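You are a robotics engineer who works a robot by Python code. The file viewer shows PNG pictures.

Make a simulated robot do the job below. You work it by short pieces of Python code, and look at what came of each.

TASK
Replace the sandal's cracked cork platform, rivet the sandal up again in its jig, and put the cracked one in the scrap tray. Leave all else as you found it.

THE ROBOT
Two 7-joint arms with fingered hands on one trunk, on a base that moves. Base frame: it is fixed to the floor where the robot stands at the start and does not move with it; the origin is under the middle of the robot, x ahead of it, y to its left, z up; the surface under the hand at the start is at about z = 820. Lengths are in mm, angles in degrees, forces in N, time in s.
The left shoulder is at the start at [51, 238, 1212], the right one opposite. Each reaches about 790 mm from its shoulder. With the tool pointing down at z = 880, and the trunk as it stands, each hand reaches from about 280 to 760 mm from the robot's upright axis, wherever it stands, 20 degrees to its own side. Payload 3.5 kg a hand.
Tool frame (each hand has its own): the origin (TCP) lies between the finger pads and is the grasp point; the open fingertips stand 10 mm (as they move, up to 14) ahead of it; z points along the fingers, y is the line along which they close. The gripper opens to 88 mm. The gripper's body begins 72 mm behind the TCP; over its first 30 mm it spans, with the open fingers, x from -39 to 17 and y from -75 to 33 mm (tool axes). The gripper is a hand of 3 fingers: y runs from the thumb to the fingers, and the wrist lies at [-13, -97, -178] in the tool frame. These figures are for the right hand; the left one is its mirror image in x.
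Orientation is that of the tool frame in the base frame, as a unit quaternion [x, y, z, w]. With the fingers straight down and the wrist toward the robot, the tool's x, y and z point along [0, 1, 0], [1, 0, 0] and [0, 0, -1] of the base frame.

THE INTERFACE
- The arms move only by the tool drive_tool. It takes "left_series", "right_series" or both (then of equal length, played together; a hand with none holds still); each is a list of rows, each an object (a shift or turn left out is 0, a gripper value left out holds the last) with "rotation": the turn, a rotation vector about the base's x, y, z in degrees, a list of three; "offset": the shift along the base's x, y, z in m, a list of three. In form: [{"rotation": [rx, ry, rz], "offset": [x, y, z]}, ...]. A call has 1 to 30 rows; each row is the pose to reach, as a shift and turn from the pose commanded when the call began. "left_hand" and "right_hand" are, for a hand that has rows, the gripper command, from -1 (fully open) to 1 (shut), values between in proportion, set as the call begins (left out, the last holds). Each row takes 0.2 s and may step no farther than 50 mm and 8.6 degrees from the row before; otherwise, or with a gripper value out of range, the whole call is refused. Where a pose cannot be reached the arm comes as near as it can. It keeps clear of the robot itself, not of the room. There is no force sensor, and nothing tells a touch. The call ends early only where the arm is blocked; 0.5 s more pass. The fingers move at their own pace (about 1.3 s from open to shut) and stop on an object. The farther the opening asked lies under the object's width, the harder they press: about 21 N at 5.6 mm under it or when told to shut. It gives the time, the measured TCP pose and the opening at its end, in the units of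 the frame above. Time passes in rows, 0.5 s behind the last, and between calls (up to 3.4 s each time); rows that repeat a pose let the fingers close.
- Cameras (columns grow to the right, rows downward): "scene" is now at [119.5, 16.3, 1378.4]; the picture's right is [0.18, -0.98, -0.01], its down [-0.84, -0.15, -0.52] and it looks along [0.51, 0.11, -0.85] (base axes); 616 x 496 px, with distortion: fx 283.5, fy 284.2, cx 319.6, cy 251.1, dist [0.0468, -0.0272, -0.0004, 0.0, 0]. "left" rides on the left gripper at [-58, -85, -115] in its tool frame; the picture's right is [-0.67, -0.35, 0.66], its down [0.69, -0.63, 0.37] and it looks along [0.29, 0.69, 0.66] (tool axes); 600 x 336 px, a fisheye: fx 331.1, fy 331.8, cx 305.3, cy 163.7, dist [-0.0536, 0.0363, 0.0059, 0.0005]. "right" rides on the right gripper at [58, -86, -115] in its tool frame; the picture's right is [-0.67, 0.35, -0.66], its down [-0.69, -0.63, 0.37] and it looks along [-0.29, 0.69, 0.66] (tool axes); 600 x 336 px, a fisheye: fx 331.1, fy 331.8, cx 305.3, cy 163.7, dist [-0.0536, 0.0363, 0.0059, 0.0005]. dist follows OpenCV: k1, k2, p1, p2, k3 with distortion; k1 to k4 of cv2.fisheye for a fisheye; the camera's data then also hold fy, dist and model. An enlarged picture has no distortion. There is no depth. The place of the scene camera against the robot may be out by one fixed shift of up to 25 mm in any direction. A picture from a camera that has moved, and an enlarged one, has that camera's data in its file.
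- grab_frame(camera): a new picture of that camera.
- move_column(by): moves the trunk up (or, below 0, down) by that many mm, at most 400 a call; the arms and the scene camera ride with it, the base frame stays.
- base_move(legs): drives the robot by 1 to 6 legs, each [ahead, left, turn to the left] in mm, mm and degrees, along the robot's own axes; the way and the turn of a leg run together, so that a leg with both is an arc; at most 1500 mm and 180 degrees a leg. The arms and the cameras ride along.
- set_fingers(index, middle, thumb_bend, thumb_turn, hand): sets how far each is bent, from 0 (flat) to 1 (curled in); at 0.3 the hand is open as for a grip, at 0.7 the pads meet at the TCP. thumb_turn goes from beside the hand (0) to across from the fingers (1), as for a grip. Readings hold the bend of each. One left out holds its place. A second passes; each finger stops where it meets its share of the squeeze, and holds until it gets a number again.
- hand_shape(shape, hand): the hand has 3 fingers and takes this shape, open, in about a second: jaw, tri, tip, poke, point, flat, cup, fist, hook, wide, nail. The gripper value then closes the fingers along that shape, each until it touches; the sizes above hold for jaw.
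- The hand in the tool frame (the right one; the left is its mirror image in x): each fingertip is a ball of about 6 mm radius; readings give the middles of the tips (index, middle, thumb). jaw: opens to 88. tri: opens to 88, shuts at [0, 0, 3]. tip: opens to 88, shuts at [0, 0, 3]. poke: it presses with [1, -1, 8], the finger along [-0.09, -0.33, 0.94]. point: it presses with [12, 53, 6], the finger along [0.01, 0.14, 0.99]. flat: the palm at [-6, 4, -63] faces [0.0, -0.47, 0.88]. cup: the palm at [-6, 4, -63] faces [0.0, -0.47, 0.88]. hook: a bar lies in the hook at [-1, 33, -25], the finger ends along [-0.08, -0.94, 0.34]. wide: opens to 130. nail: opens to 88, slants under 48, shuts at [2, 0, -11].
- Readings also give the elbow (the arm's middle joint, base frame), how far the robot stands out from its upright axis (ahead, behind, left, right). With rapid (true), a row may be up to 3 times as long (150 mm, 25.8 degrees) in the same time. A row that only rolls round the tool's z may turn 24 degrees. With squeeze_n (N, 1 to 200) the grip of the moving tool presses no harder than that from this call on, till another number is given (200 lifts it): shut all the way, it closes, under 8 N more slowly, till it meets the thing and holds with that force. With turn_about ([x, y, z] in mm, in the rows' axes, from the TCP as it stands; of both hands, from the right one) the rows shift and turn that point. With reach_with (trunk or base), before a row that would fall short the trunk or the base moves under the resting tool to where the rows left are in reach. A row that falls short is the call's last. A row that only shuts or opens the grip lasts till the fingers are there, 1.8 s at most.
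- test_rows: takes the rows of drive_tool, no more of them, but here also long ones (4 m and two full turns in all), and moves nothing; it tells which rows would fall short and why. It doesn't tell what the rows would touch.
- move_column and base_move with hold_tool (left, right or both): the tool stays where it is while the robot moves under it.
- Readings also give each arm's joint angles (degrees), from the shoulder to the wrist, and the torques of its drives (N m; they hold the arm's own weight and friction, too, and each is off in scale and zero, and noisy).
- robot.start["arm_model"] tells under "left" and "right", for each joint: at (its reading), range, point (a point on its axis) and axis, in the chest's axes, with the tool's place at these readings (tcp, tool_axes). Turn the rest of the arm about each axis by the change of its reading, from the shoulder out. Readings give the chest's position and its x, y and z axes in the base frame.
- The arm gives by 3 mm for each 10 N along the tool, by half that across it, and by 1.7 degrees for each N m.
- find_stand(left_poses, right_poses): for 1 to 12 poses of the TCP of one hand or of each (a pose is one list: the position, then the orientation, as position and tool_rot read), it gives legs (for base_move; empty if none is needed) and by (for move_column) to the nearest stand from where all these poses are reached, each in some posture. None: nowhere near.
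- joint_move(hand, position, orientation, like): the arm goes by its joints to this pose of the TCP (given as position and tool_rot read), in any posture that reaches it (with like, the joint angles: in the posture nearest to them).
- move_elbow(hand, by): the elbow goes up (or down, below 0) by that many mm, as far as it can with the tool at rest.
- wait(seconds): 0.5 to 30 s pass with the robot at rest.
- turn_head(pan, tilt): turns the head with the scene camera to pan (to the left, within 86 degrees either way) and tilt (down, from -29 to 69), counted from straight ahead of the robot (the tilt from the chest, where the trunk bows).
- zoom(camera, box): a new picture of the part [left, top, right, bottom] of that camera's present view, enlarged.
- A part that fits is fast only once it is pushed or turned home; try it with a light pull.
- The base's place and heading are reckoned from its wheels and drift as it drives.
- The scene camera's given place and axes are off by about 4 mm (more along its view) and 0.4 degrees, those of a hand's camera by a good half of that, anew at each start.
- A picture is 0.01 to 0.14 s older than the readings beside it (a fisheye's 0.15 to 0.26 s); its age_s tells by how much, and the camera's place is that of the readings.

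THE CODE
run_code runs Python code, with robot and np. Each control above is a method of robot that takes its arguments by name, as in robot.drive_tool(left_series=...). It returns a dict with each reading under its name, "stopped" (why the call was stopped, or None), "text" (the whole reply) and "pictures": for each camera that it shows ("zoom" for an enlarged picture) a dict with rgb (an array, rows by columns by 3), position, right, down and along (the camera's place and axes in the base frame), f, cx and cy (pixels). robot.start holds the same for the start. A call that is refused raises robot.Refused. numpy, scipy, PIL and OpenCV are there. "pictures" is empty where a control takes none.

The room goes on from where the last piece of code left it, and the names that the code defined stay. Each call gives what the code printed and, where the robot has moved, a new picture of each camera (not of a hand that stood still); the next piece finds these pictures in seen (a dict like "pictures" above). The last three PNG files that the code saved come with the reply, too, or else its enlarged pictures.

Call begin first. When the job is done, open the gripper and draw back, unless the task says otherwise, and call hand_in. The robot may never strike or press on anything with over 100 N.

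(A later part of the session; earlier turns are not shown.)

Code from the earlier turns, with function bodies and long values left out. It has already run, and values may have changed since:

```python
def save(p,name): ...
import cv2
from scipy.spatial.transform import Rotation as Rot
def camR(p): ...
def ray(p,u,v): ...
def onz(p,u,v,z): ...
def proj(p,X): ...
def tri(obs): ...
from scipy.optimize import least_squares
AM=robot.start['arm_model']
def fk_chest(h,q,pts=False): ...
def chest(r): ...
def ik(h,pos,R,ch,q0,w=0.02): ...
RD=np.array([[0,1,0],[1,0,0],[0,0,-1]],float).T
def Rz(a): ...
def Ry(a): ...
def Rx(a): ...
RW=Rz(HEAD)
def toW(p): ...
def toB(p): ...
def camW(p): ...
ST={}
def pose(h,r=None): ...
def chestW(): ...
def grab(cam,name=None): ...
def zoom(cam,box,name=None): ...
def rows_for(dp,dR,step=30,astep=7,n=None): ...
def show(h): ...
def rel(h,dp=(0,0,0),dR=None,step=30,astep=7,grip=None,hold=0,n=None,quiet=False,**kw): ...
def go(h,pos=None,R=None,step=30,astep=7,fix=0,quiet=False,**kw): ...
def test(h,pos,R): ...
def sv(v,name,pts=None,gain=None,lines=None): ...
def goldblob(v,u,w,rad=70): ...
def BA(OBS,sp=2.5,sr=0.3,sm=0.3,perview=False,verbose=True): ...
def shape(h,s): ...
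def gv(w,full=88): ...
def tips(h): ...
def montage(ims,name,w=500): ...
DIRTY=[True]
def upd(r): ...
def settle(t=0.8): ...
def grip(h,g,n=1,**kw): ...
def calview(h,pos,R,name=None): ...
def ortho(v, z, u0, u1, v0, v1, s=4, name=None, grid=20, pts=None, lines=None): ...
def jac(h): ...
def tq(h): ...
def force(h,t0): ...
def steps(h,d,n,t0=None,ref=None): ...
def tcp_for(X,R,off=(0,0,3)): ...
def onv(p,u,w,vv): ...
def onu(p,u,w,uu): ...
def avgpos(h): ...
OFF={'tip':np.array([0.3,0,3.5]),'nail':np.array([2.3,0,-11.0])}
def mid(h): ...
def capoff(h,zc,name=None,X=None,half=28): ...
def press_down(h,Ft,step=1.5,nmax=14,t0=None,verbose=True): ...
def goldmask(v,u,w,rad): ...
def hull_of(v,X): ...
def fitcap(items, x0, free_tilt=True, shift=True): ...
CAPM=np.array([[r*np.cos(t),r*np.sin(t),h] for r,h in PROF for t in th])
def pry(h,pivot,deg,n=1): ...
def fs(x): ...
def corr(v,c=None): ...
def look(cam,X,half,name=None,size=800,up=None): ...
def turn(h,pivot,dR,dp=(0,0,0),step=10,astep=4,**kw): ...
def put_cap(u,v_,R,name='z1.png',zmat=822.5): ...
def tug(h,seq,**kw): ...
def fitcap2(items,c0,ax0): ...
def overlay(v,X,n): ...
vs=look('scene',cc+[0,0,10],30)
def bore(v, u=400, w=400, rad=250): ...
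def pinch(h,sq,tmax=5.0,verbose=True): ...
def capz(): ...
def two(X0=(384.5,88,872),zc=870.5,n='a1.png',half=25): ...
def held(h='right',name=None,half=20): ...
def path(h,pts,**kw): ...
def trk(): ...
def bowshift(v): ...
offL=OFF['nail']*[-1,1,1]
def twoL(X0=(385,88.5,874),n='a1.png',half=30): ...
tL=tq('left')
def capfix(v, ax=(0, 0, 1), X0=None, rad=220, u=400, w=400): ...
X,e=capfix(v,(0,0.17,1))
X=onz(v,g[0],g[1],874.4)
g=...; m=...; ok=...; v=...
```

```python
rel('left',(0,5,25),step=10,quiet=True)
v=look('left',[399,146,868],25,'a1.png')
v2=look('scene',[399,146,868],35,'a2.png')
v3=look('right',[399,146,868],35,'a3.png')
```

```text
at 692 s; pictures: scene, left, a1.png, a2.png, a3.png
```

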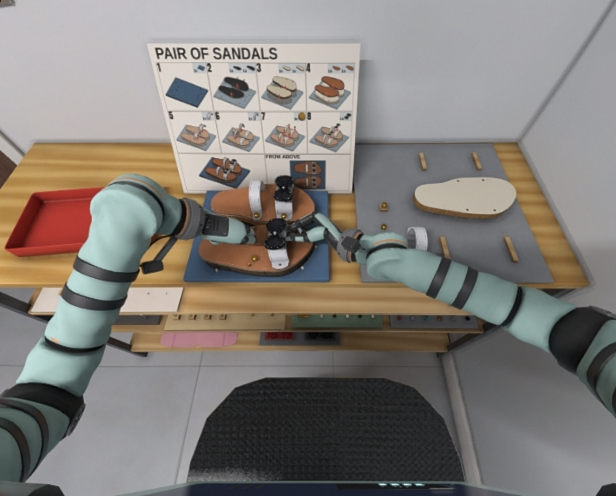

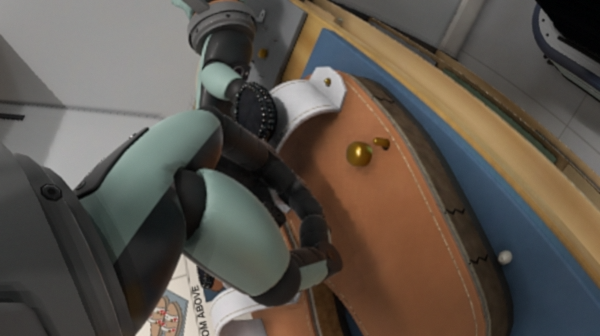

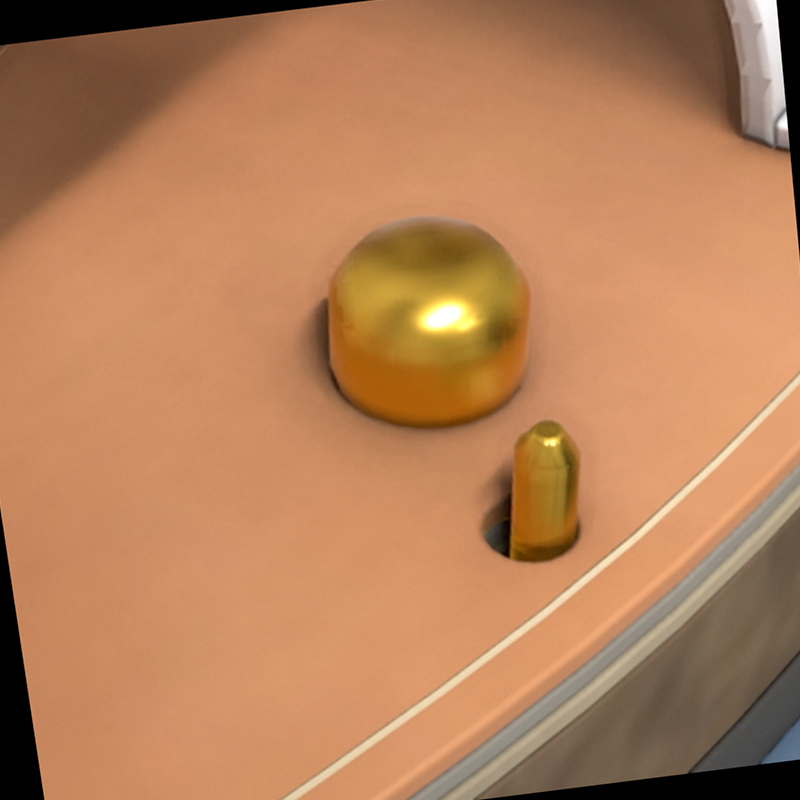

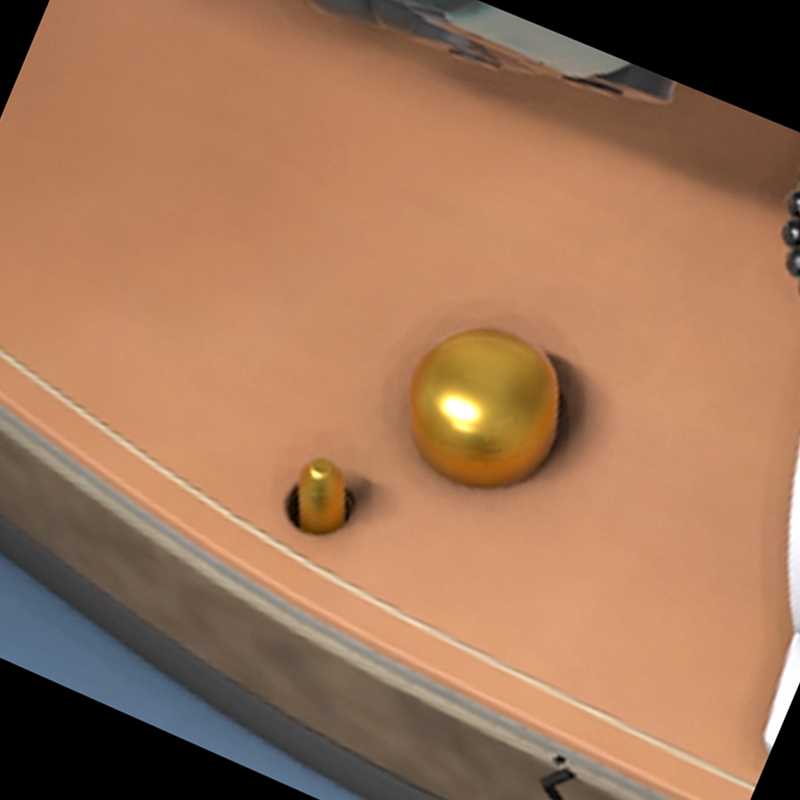

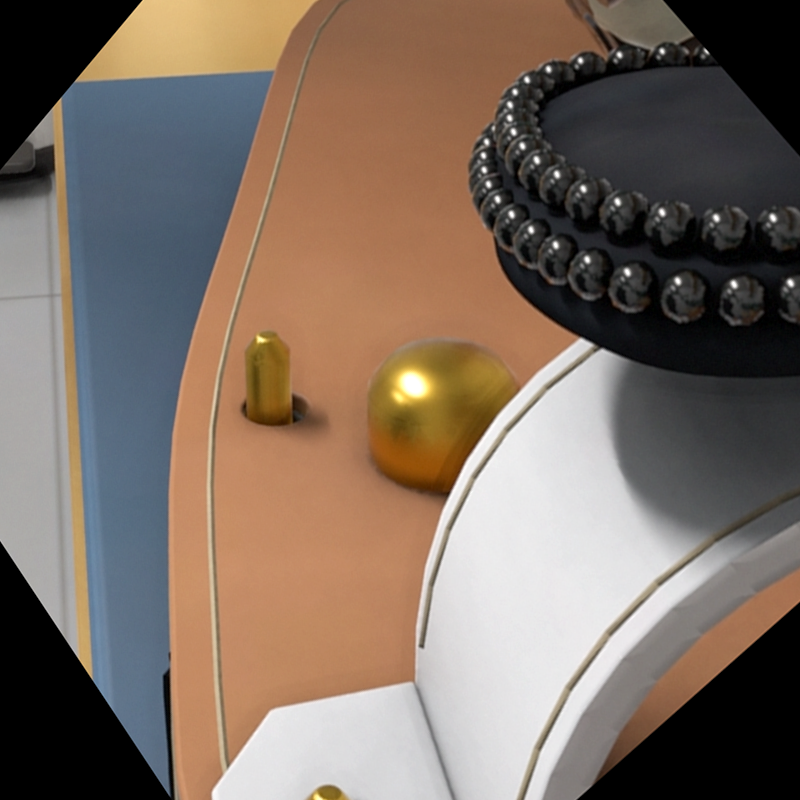

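```python
rel('right',(0,0,-9.5),step=1.5,hold=1,quiet=True)
rel('right',(4,-30,1),step=8,quiet=True)
LV=Rx(-40)@Rz(-80)@RD
go('left',(450,230,930),Rx(-20)@Ry(-10)@Rz(-85)@RD,step=25,quiet=True)
go('left',(480,250,915),LV,step=25)
go('right',(435,10,930),Rx(50)@Rz(20)@RD,step=20,astep=7,quiet=True)
R90=Rz(90)@RD
go('right',(431,50,965),R90,step=20,astep=7.5)
grip('right',gv(50),squeeze_n=20)
v=look('right',[431,87,905],55,'a1.png')
v3=look('left',[431,87,905],55,'a2.png')
v2=look('scene',[431,87,905],55,'a3.png')
```

```text
left pos [481.4 251.3 914. ] rot [-33.2 -27.9 -76.6] w 0.0 elbow [191. 398. 994.] q [28.8, 34.3, 1.7, 67.1, 144.2, -110.4, -43.2] chestz 1207.2 stopped None
right pos [431.2  50.1 964.5] rot [-0.1  0.4 89.9] w 0.1 elbow [ 318. -174. 1373.] q [128.2, 18.9, -140.8, 95.5, 43.9, 26.6, 56.6] chestz 1207.3 stopped None
grip -0.136 w 49.2 [0.47, 0.93, 0.49, 1.0] [[0.1, 31.1, 2.1], [-5.8, -2.2, -39.6], [0.4, -31.3, 2.0]] [431.   50.4 964.5]
at 704 s; pictures: scene, right, left, a1.png, a2.png, a3.png
```

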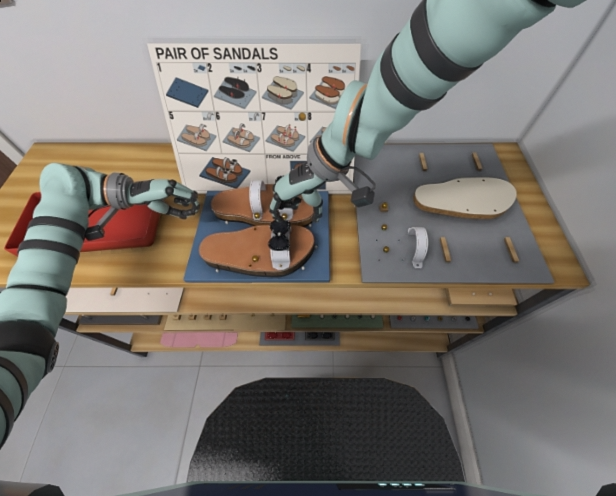

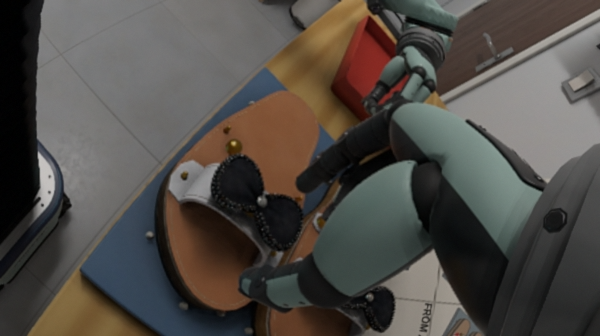

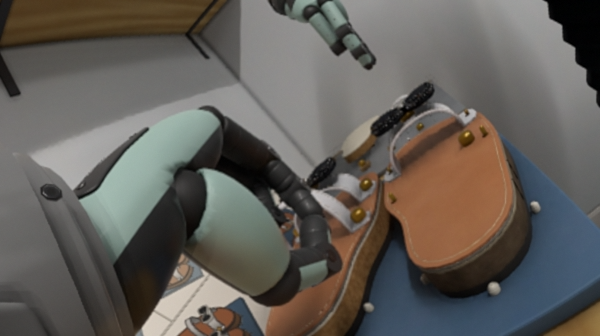

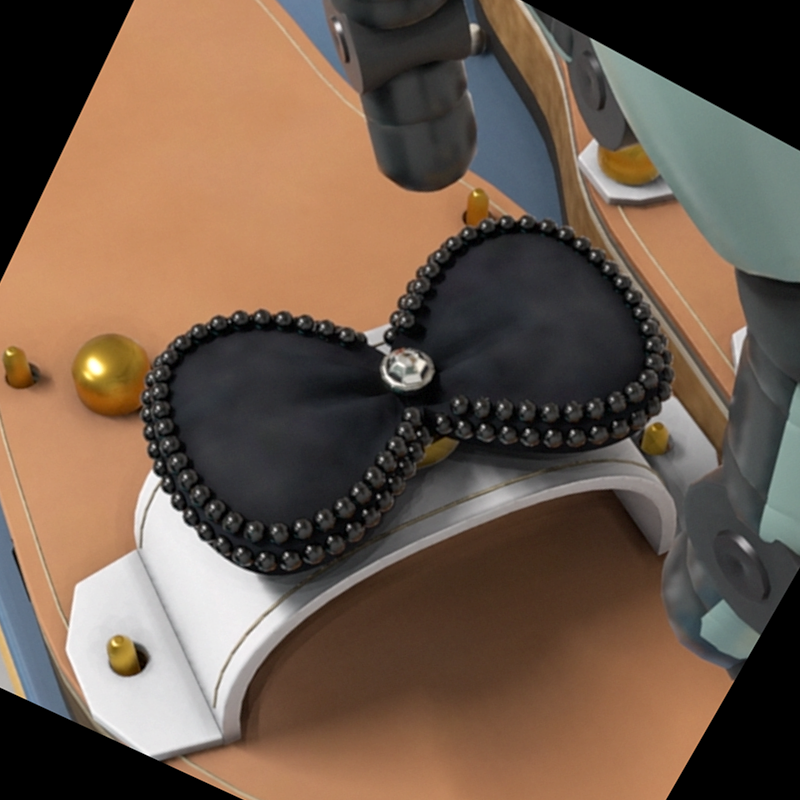

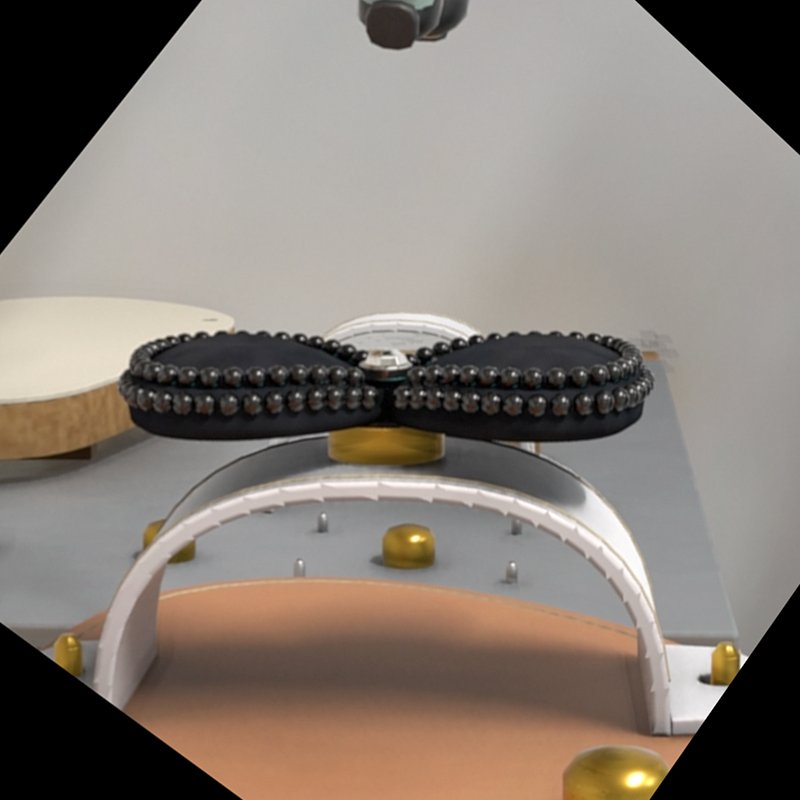

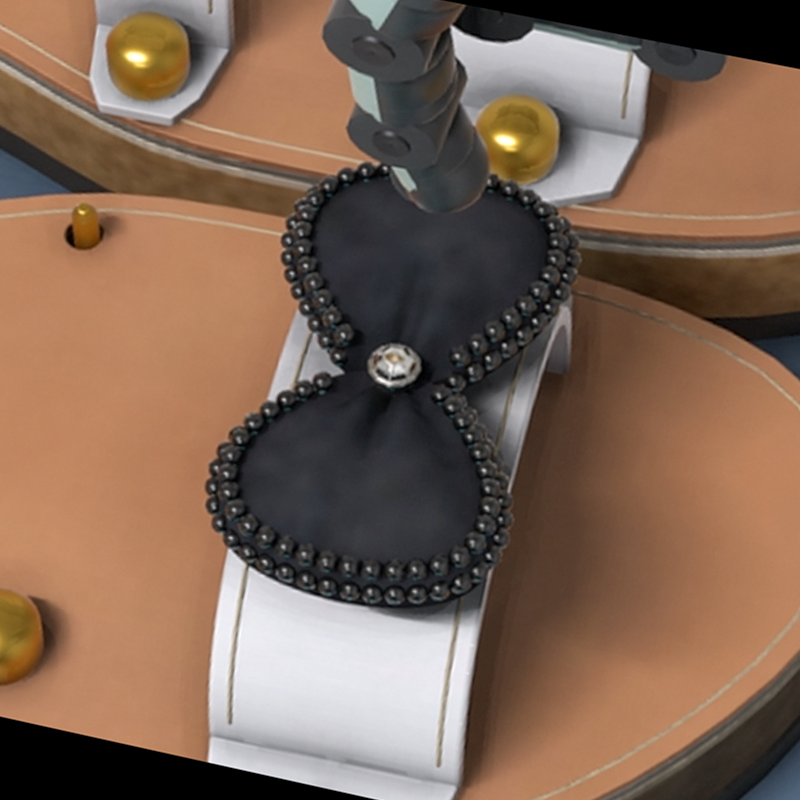

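```python
print(tri([(v,407,369),(v3,387,360),(v2,395,364)]))
print('bow bottom',onv(v3,387,428,93),'crown',onv(v3,387,481,105),onv(v3,387,500,105),'top',onv(v3,500,368,100))
r=upd(robot.move_elbow(hand='right',by=-200)); show('right'); print(r['text'][:300])
```

```text
(array([432.61,  87.84, 910.53]), array([0.39, 0.1 , 0.33]))
bow bottom [432.28  93.   902.14] crown [431.36 105.   897.38] [431.37 105.   894.85] top [416.87 100.   911.59]
right pos [431.1  49.9 964.8] rot [-0.6  0.1 90.3] w 49.2 elbow [ 349. -305. 1238.] q [92.7, 37.6, -92.1, 96.3, -84.8, 41.5, 146.6] chestz 1209.4 stopped None
time: 706.0
left_position: [556.7, 107.8, 914.5]
left_tool_rot: [0.936, -0.093, -0.091, 0.328]
left_gripper_width: 0.0
left_shape: nail
left_bend: [0.76, 0.95, 0.54, 1.0]
left_fingertips: [[-3.2, 2.9, -10.0], [6.6, -3.1, -42.1], [-1.6, -6.2, -11.6]]
left_joint angles: [28.8, 33.5, 2.6, 66.5, 143.6,
at 706 s; pictures: scene
```

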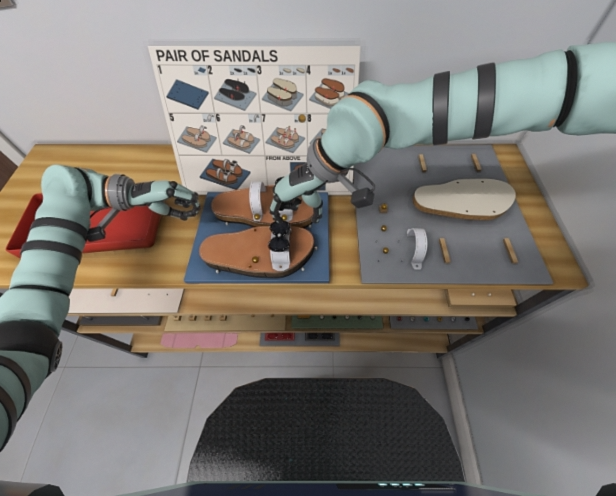

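```python
print(np.array(AM['right']['range']).round(0).tolist())
go('right',(420,-10,1060),R90,step=30)
q,e1,e2,P=ik('right',[420,-10,1060],R90,chestW(),[75,30,-80,105,70,-50,10]); print(q.round(1),e1,e2,P.round(0))
```

```text
[[-66.0, 170.0], [-23.0, 147.0], [-147.0, 147.0], [2.0, 144.0], [-164.0, 164.0], [-164.0, 164.0], [-172.0, 172.0]]
right pos [ 420.2  -10.7 1059.9] rot [ 0.3 -0.  89.8] w 49.2 elbow [ 316. -369. 1291.] q [98.6, 53.5, -86.4, 107.6, -78.0, 50.5, 141.8] chestz 1209.3 stopped None
[ 82.3  49.5 -65.4 106.2 120.7 -68.6  -0.9] 0.006054227684729839 0.004338973575418163 [[  33. -170. 1207.]
 [  54. -232. 1222.]
 [ 130. -281. 1221.]
 [ 323. -372. 1219.]
 [ 377. -293. 1225.]
 [ 433. -107. 1238.]
 [ 433.  -74. 1194.]]
at 707 s; pictures: scene, right
```

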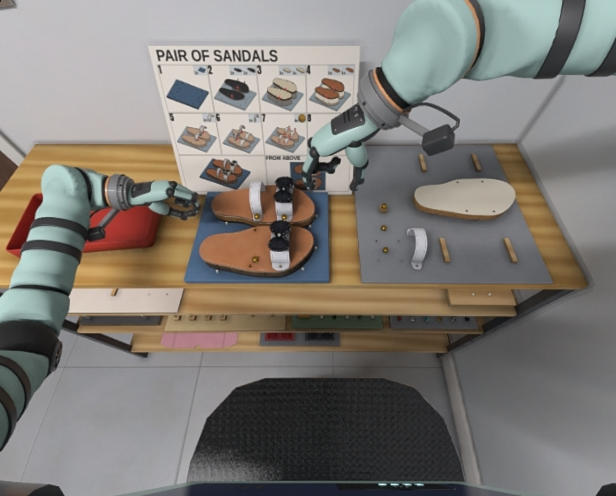

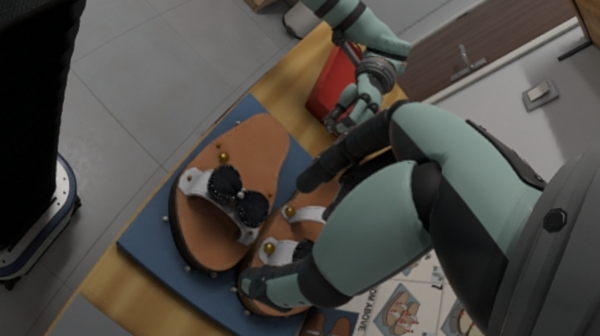

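```python
qa=np.array(ST['right_joint angles']); c,C=chestW()
mx=[]
for s in np.linspace(0,1,9):
    p,Rr=fk_chest('right',qa+(q-qa)*s); p=C@p+c; Rr=C@Rr; cam=p+Rr@np.array([58,-86,-115]); print(round(s,2),p.round(0),cam.round(0)); mx.append(p)
mx=np.array(mx)
def jmove(h,pos,R,like):
    r=upd(robot.joint_move(hand=h,position=[float(x) for x in toB(np.array(pos,float))],orientation=[float(x) for x in Rot.from_matrix(RW@R).as_quat()],like=[float(x) for x in like])); show(h); return r
if mx[:,0].max()<600 and mx[:,2].min()>1000 and mx[:,2].max()<1330:
    jmove('right',[420,-10,1060],R90,q)
```

```text
0.0 [ 416.   -9. 1062.] [ 358.  -95. 1177.]
0.12 [ 404.   45. 1104.] [ 356.  -80. 1182.]
0.25 [ 420.   80. 1152.] [ 361.  -59. 1188.]
0.38 [ 458.   91. 1184.] [ 374.  -39. 1193.]
0.5 [ 501.   80. 1186.] [ 390.  -28. 1193.]
0.62 [ 525.   58. 1159.] [ 400.  -29. 1185.]
0.75 [ 519.   32. 1115.] [ 396.  -43. 1173.]
0.88 [ 480.    9. 1077.] [ 379.  -66. 1169.]
1.0 [ 420.  -10. 1060.] [ 362.  -96. 1175.]
right pos [ 420.2  -10.4 1059.7] rot [-0.2 -0.  90.2] w 49.2 elbow [ 324. -374. 1220.] q [82.9, 49.9, -65.3, 107.2, 120.8, -68.7, -0.1] chestz 1207.2 stopped None
at 711 s; pictures: scene
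```

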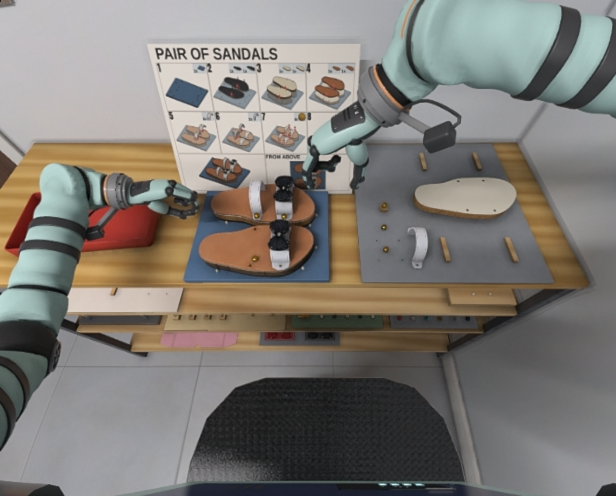

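```python
go('right',tcp_for([432,87.8,950],R90,OFF['tip']),R90,step=30)
go('right',tcp_for([432,87.8,914],R90,OFF['tip']),R90,step=12,fix=1)
m=mid('right')
v=look('right',[431,87,905],45); sv(v,'a1.png',pts=np.r_[[m],tips('right')[[0,2]]])
v3=look('left',[431,87,905],45); sv(v3,'a2.png',pts=np.r_[[m],tips('right')[[0,2]]])
print(m)
```

```text
right pos [431.4  88.4 953.9] rot [ 0.3  0.2 89.8] w 49.2 elbow [ 346. -280. 1152.] q [78.0, 28.4, -72.0, 90.2, 104.5, -60.5, -1.1] chestz 1206.5 stopped None
right pos [432.3  88.1 917.9] rot [-0.3  0.  89.9] w 49.2 elbow [ 338. -275. 1129.] q [74.3, 26.7, -73.3, 87.9, 100.6, -58.1, -3.9] chestz 1206.5 stopped None
[432.01  88.08 914.4 ]
at 715 s; pictures: scene, right, a1.png, a2.png
```

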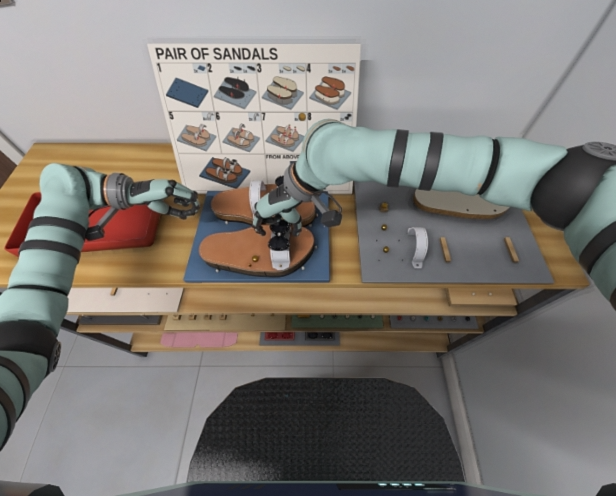

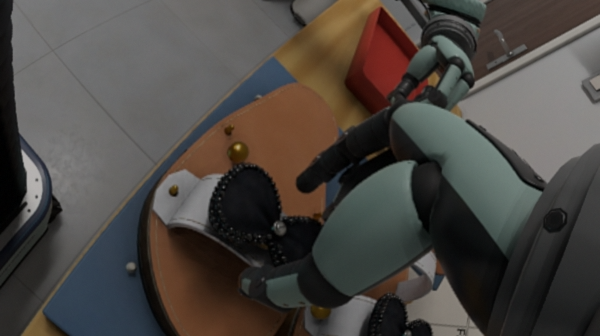

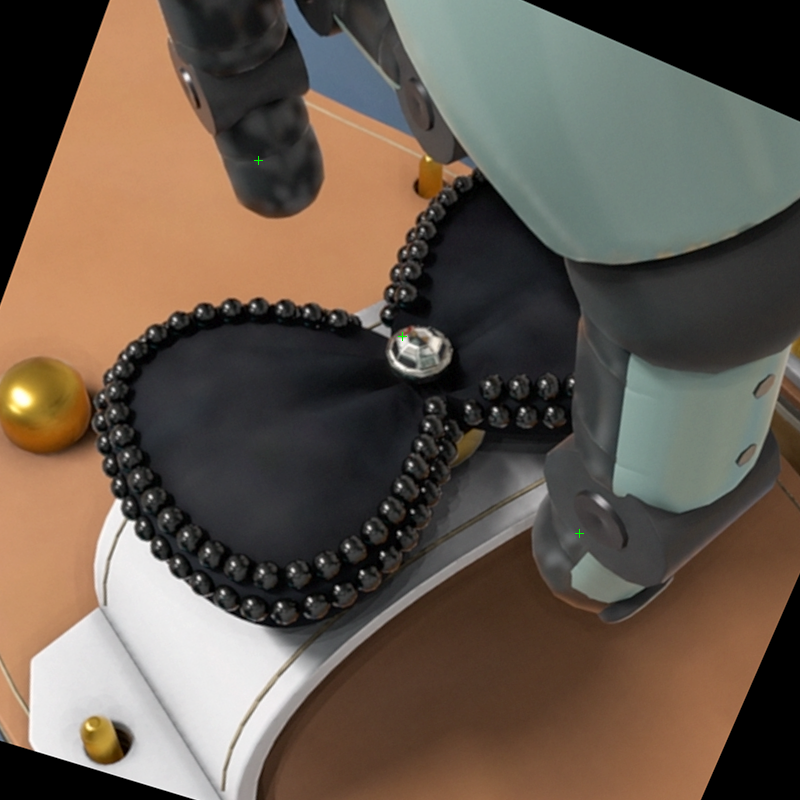

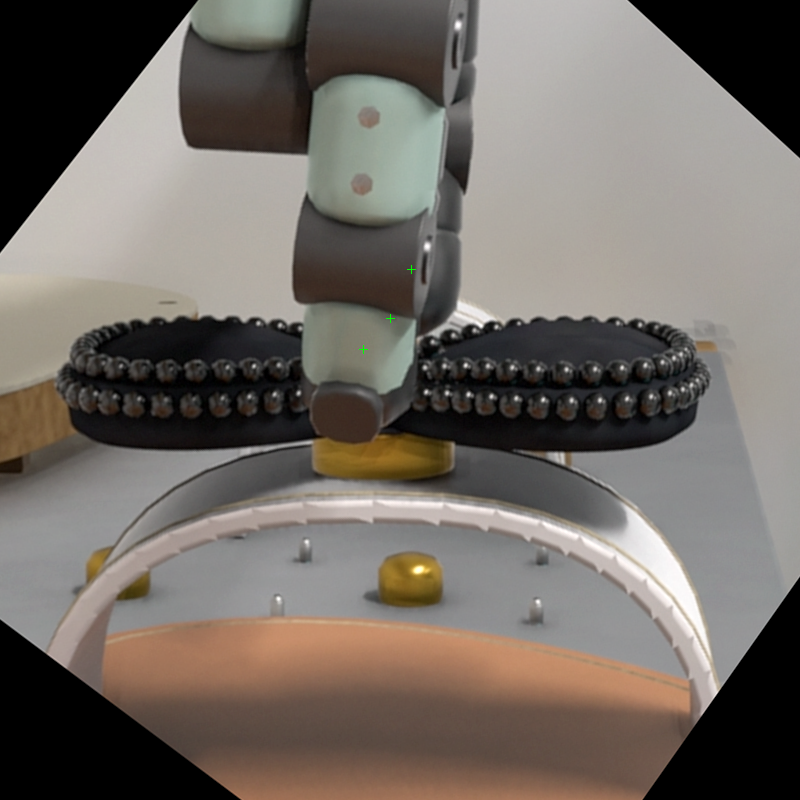

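```python
rel('right',(0.2,-0.3,-6.8),step=4,hold=1,quiet=True)
tR=tq('right')
rel('right',grip=1,squeeze_n=3,quiet=True); ws=[ST['right_gripper_width']]
for i in range(10):
    upd(robot.wait(seconds=0.5)); ws.append(ST['right_gripper_width'])
    if abs(ws[-1]-ws[-2])<0.5 and ws[-1]<45: break
print(ws,ST['right_fingertips'],force('right',tR)); DIRTY[0]=False
v=look('right',[431,87,905],45,'b0.png'); v3=look('left',[431,87,895],60,'b1.png'); montage(['b0.png','b1.png'],'a1.png',700)
rel('right',(0,0,4),step=2,quiet=True); print(force('right',tR),ST['right_gripper_width']); DIRTY[0]=False
v=look('right',[431,87,905],55,'b0.png'); v3=look('left',[431,87,895],60,'b1.png'); montage(['b0.png','b1.png'],'a2.png',700)
```

```text
[11.1, 11.0] [[1.8, 10.6, 4.1], [-6.0, -2.7, -43.9], [-0.5, -16.0, 2.6]] [1.09 0.35 2.35]
[ 0.11  0.51 -1.11] 10.8
at 719 s; pictures: scene, right, b0.png, b1.png, a2.png
```

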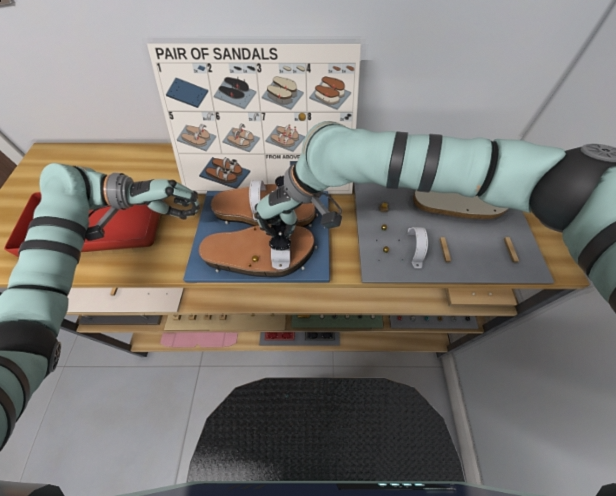

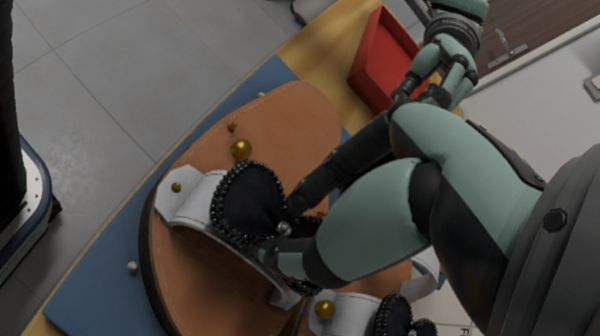

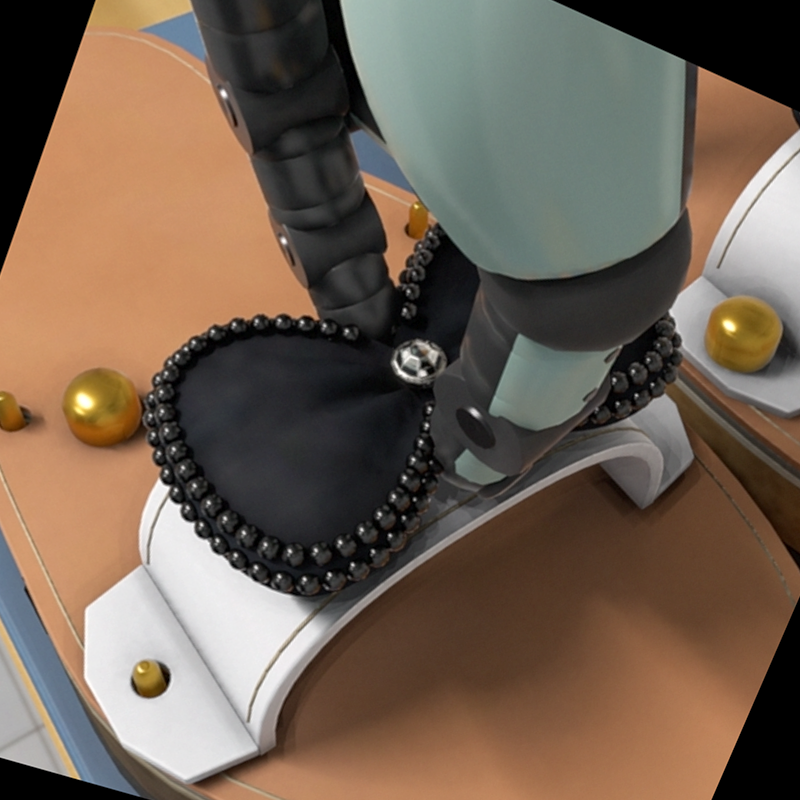

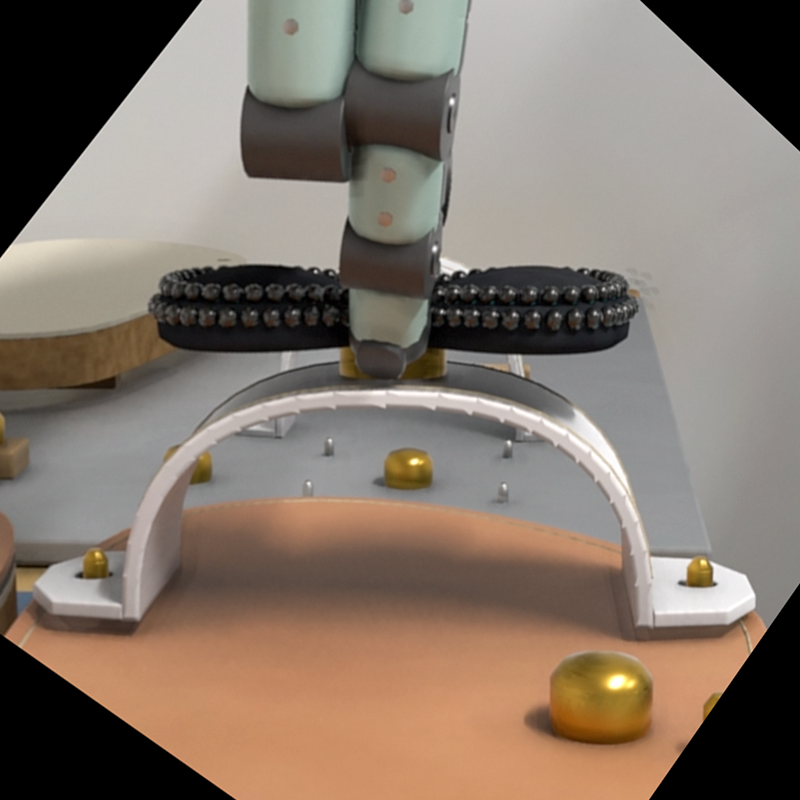

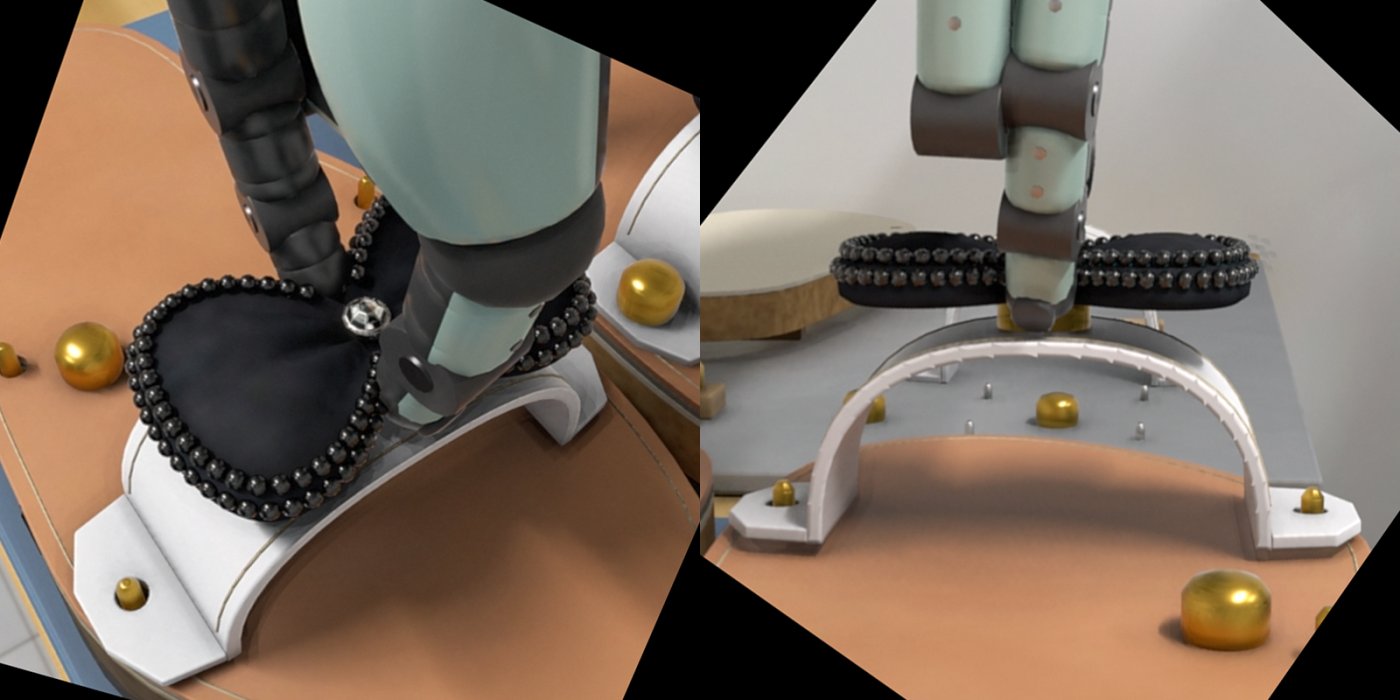

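```python
PF_REF=pose('right'); print(PF_REF[0])
rel('right',(0,0,14),step=4,quiet=True,squeeze_n=2.5); print(ST['right_gripper_width'],ST['right_fingertips'])
DIRTY[0]=False; v3=look('left',[431,87,900],60,'b1.png')
p=pose('right')[0]
if ST['right_gripper_width']>5:
    go('right',(470,-47,p[2]),R90,step=20,quiet=True); print(ST['right_gripper_width'])
    go('right',(470,-47,PF_REF[0][2]-2-43.5+4.5),R90,step=10,quiet=True); print(ST['right_gripper_width'])
    rel('right',(0,0,-1),hold=1,quiet=True)
    t=press_down('right',1.4,step=1.3,nmax=6)
    DIRTY[0]=False; v=look('right',[470,-47,850],65,'a1.png'); v2=look('scene',[470,-47,850],75,'a2.png')
```

```text
[431.32  88.14 915.5 ]
7.0 [[1.2, 6.6, 3.3], [-6.7, -3.7, -42.3], [0.7, -11.0, 1.7]]
0.0
0.0
  right 0 [469.9 -48.9 873.8] [ 0.1  0.1 -0.3]
  right 1 [471.1 -49.2 873.3] [ 0.3  0.2 -0.4]
  right 2 [470.3 -49.7 872.5] [ 0.5  0.8 -0.9]
  right 3 [471.1 -49.  870.5] [ 0.1 -0.  -0.1]
  right 4 [470.6 -48.4 870. ] [ 0.2  0.2 -0.1]
  right 5 [470.9 -49.3 868.3] [ 0.5  0.5 -0.8]
at 728 s; pictures: scene, right, b1.png, a1.png, a2.png
```

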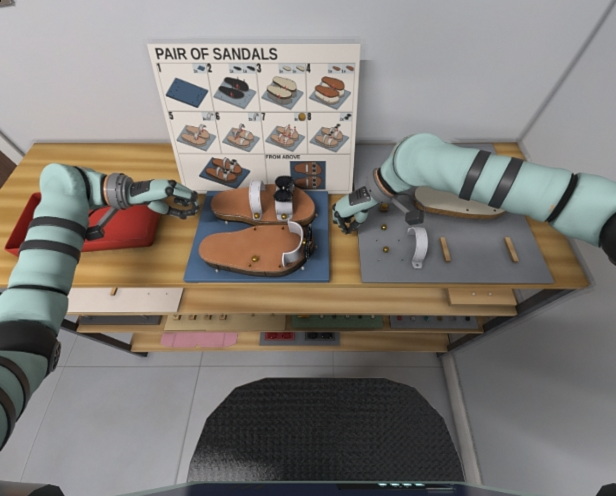

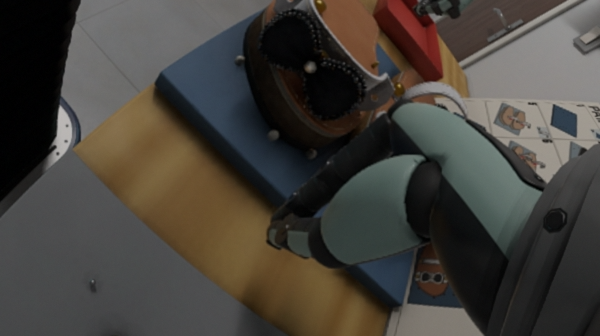

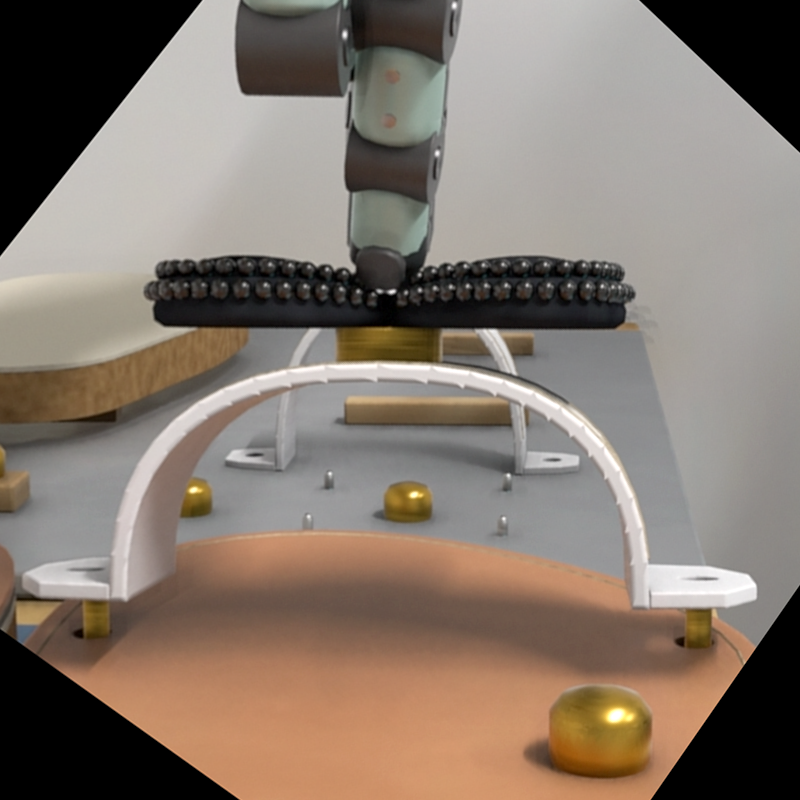

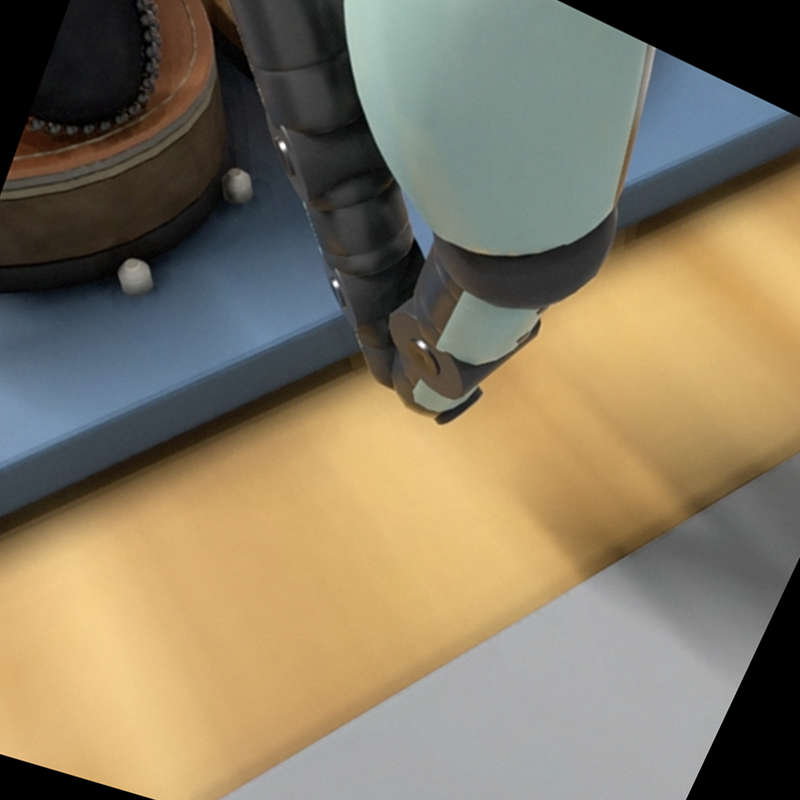

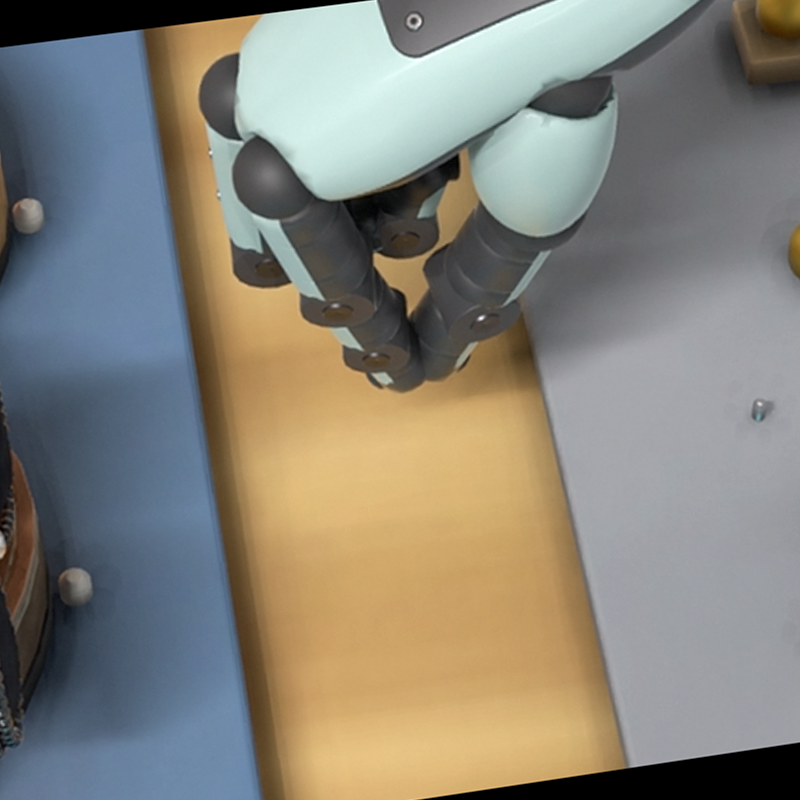

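```python
go('right',(440,-40,935),R90,step=20)
v=look('right',[431,50,880],65,'a1.png')
v3=look('left',[431,55,880],65,'a2.png')
v2=look('scene',[431,55,880],70,'a3.png')
```

```text
right pos [438.5 -40.1 933.3] rot [ 0.   0.5 90.2] w 0.0 elbow [ 304. -385. 1144.] q [68.0, 47.2, -68.1, 100.3, 111.0, -62.1, -14.7] chestz 1206.3 stopped None
at 730 s; pictures: scene, right, a1.png, a2.png, a3.png
```

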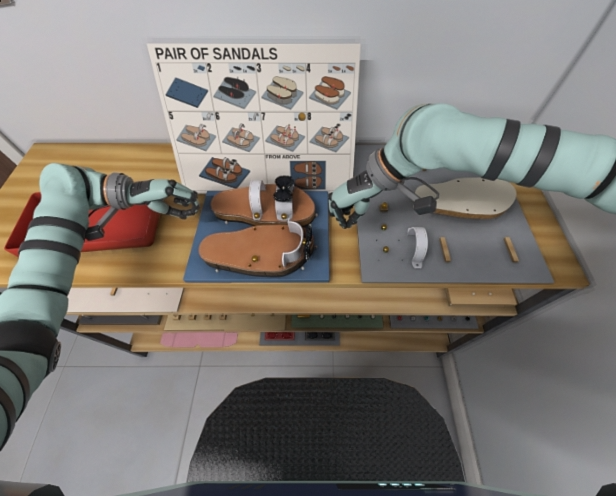

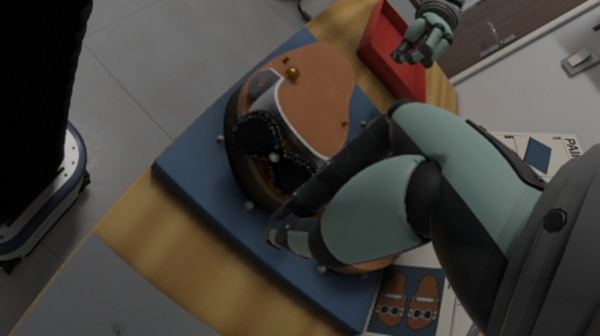

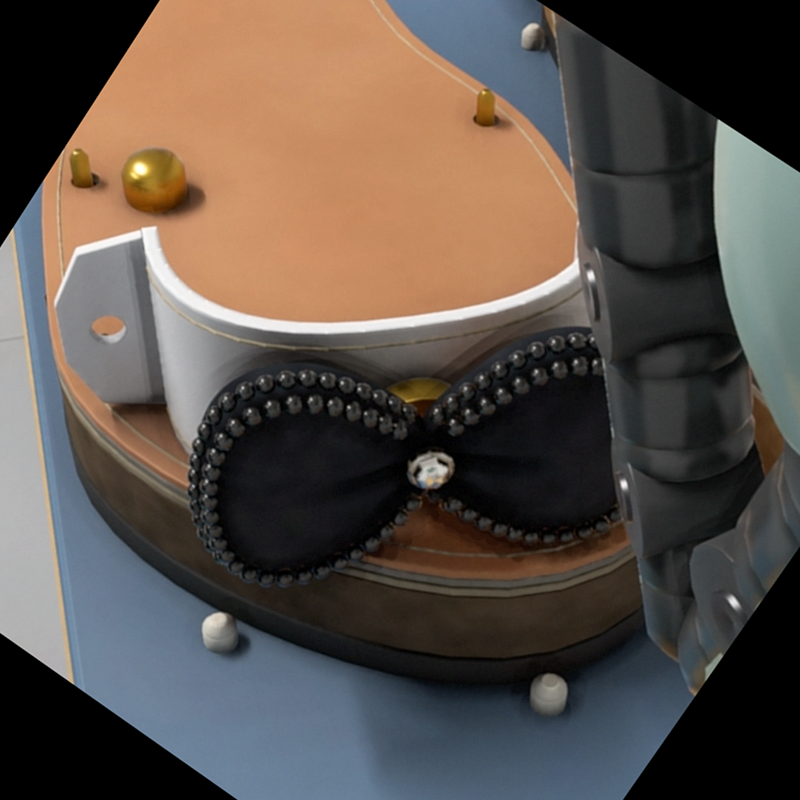

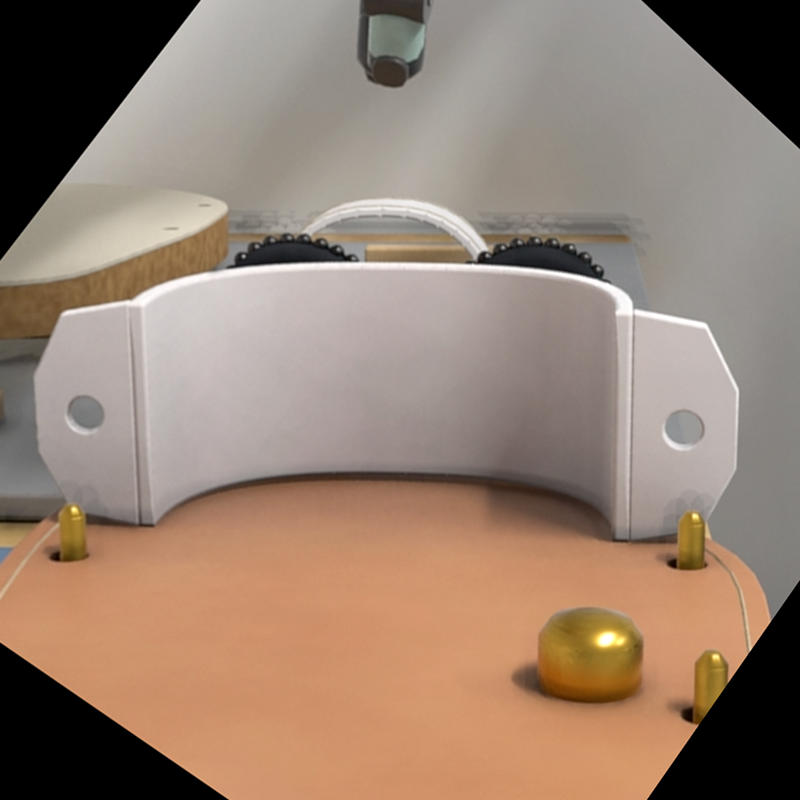

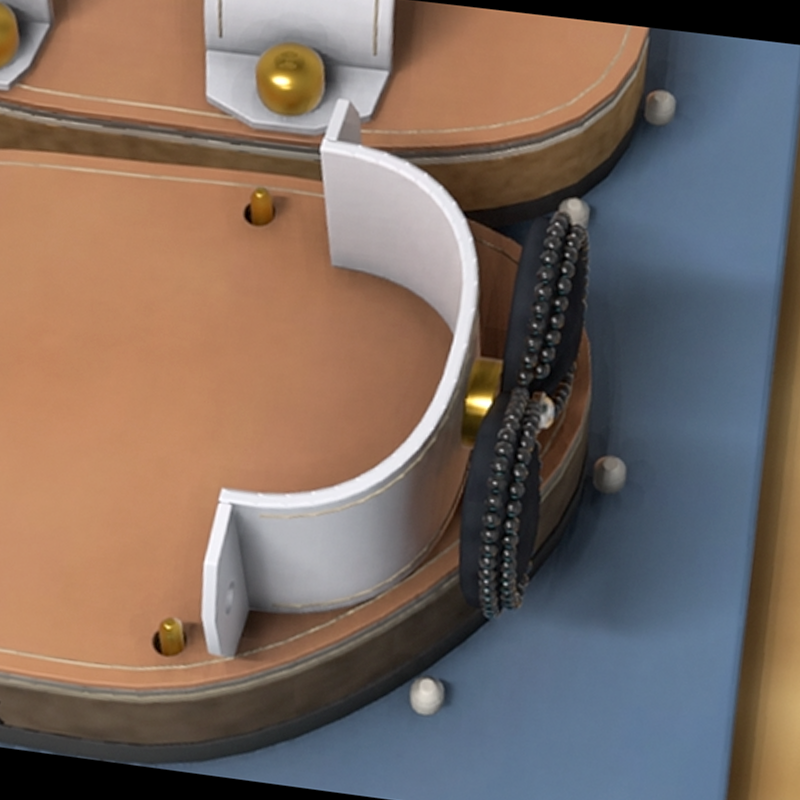

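```python
A,e=tri([(v,149,229),(v3,623,314),(v2,223,496)]); print(A,e)
B,e=tri([(v3,138,305),(v2,328,145)]); print(B,e)
print('holes',tri([(v,108,328),(v3,684,429)]), 'bottom',onz(v3,622,541,863.5),onz(v3,147,524,863.5))
ortho(v2,A[2],370,495,10,100,s=7,name='a1.png',grid=10)
for p in [(223,496),(270,502),(320,497),(370,477),(410,443),(440,395),(462,335),(470,270),(450,205),(400,168),(335,147)]: print(p,onz(v2,*p,A[2]).round(1))
```

```text
[396.34  79.49 899.31] [0.5  0.23 0.34]
[469.95  73.51 898.8 ] [0.16 0.16]
holes (array([387.06,  78.51, 881.47]), array([0.38, 0.38])) bottom [395.52  77.51 863.5 ] [469.73  72.47 863.5 ]
(223, 496) [396.1  79.2 899.3]
(270, 502) [396.1  71.3 899.3]
(320, 497) [398.2  63.3 899.3]
(370, 477) [403.2  55.8 899.3]
(410, 443) [410.7  50.2 899.3]
(440, 395) [420.8  46.6 899.3]
(462, 335) [433.3  44.5 899.3]
(470, 270) [446.8  45.  899.3]
(450, 205) [460.   50.3 899.3]
(400, 168) [466.6  60.1 899.3]
(335, 147) [469.5  72.2 899.3]
at 730 s; pictures: a1.png
```

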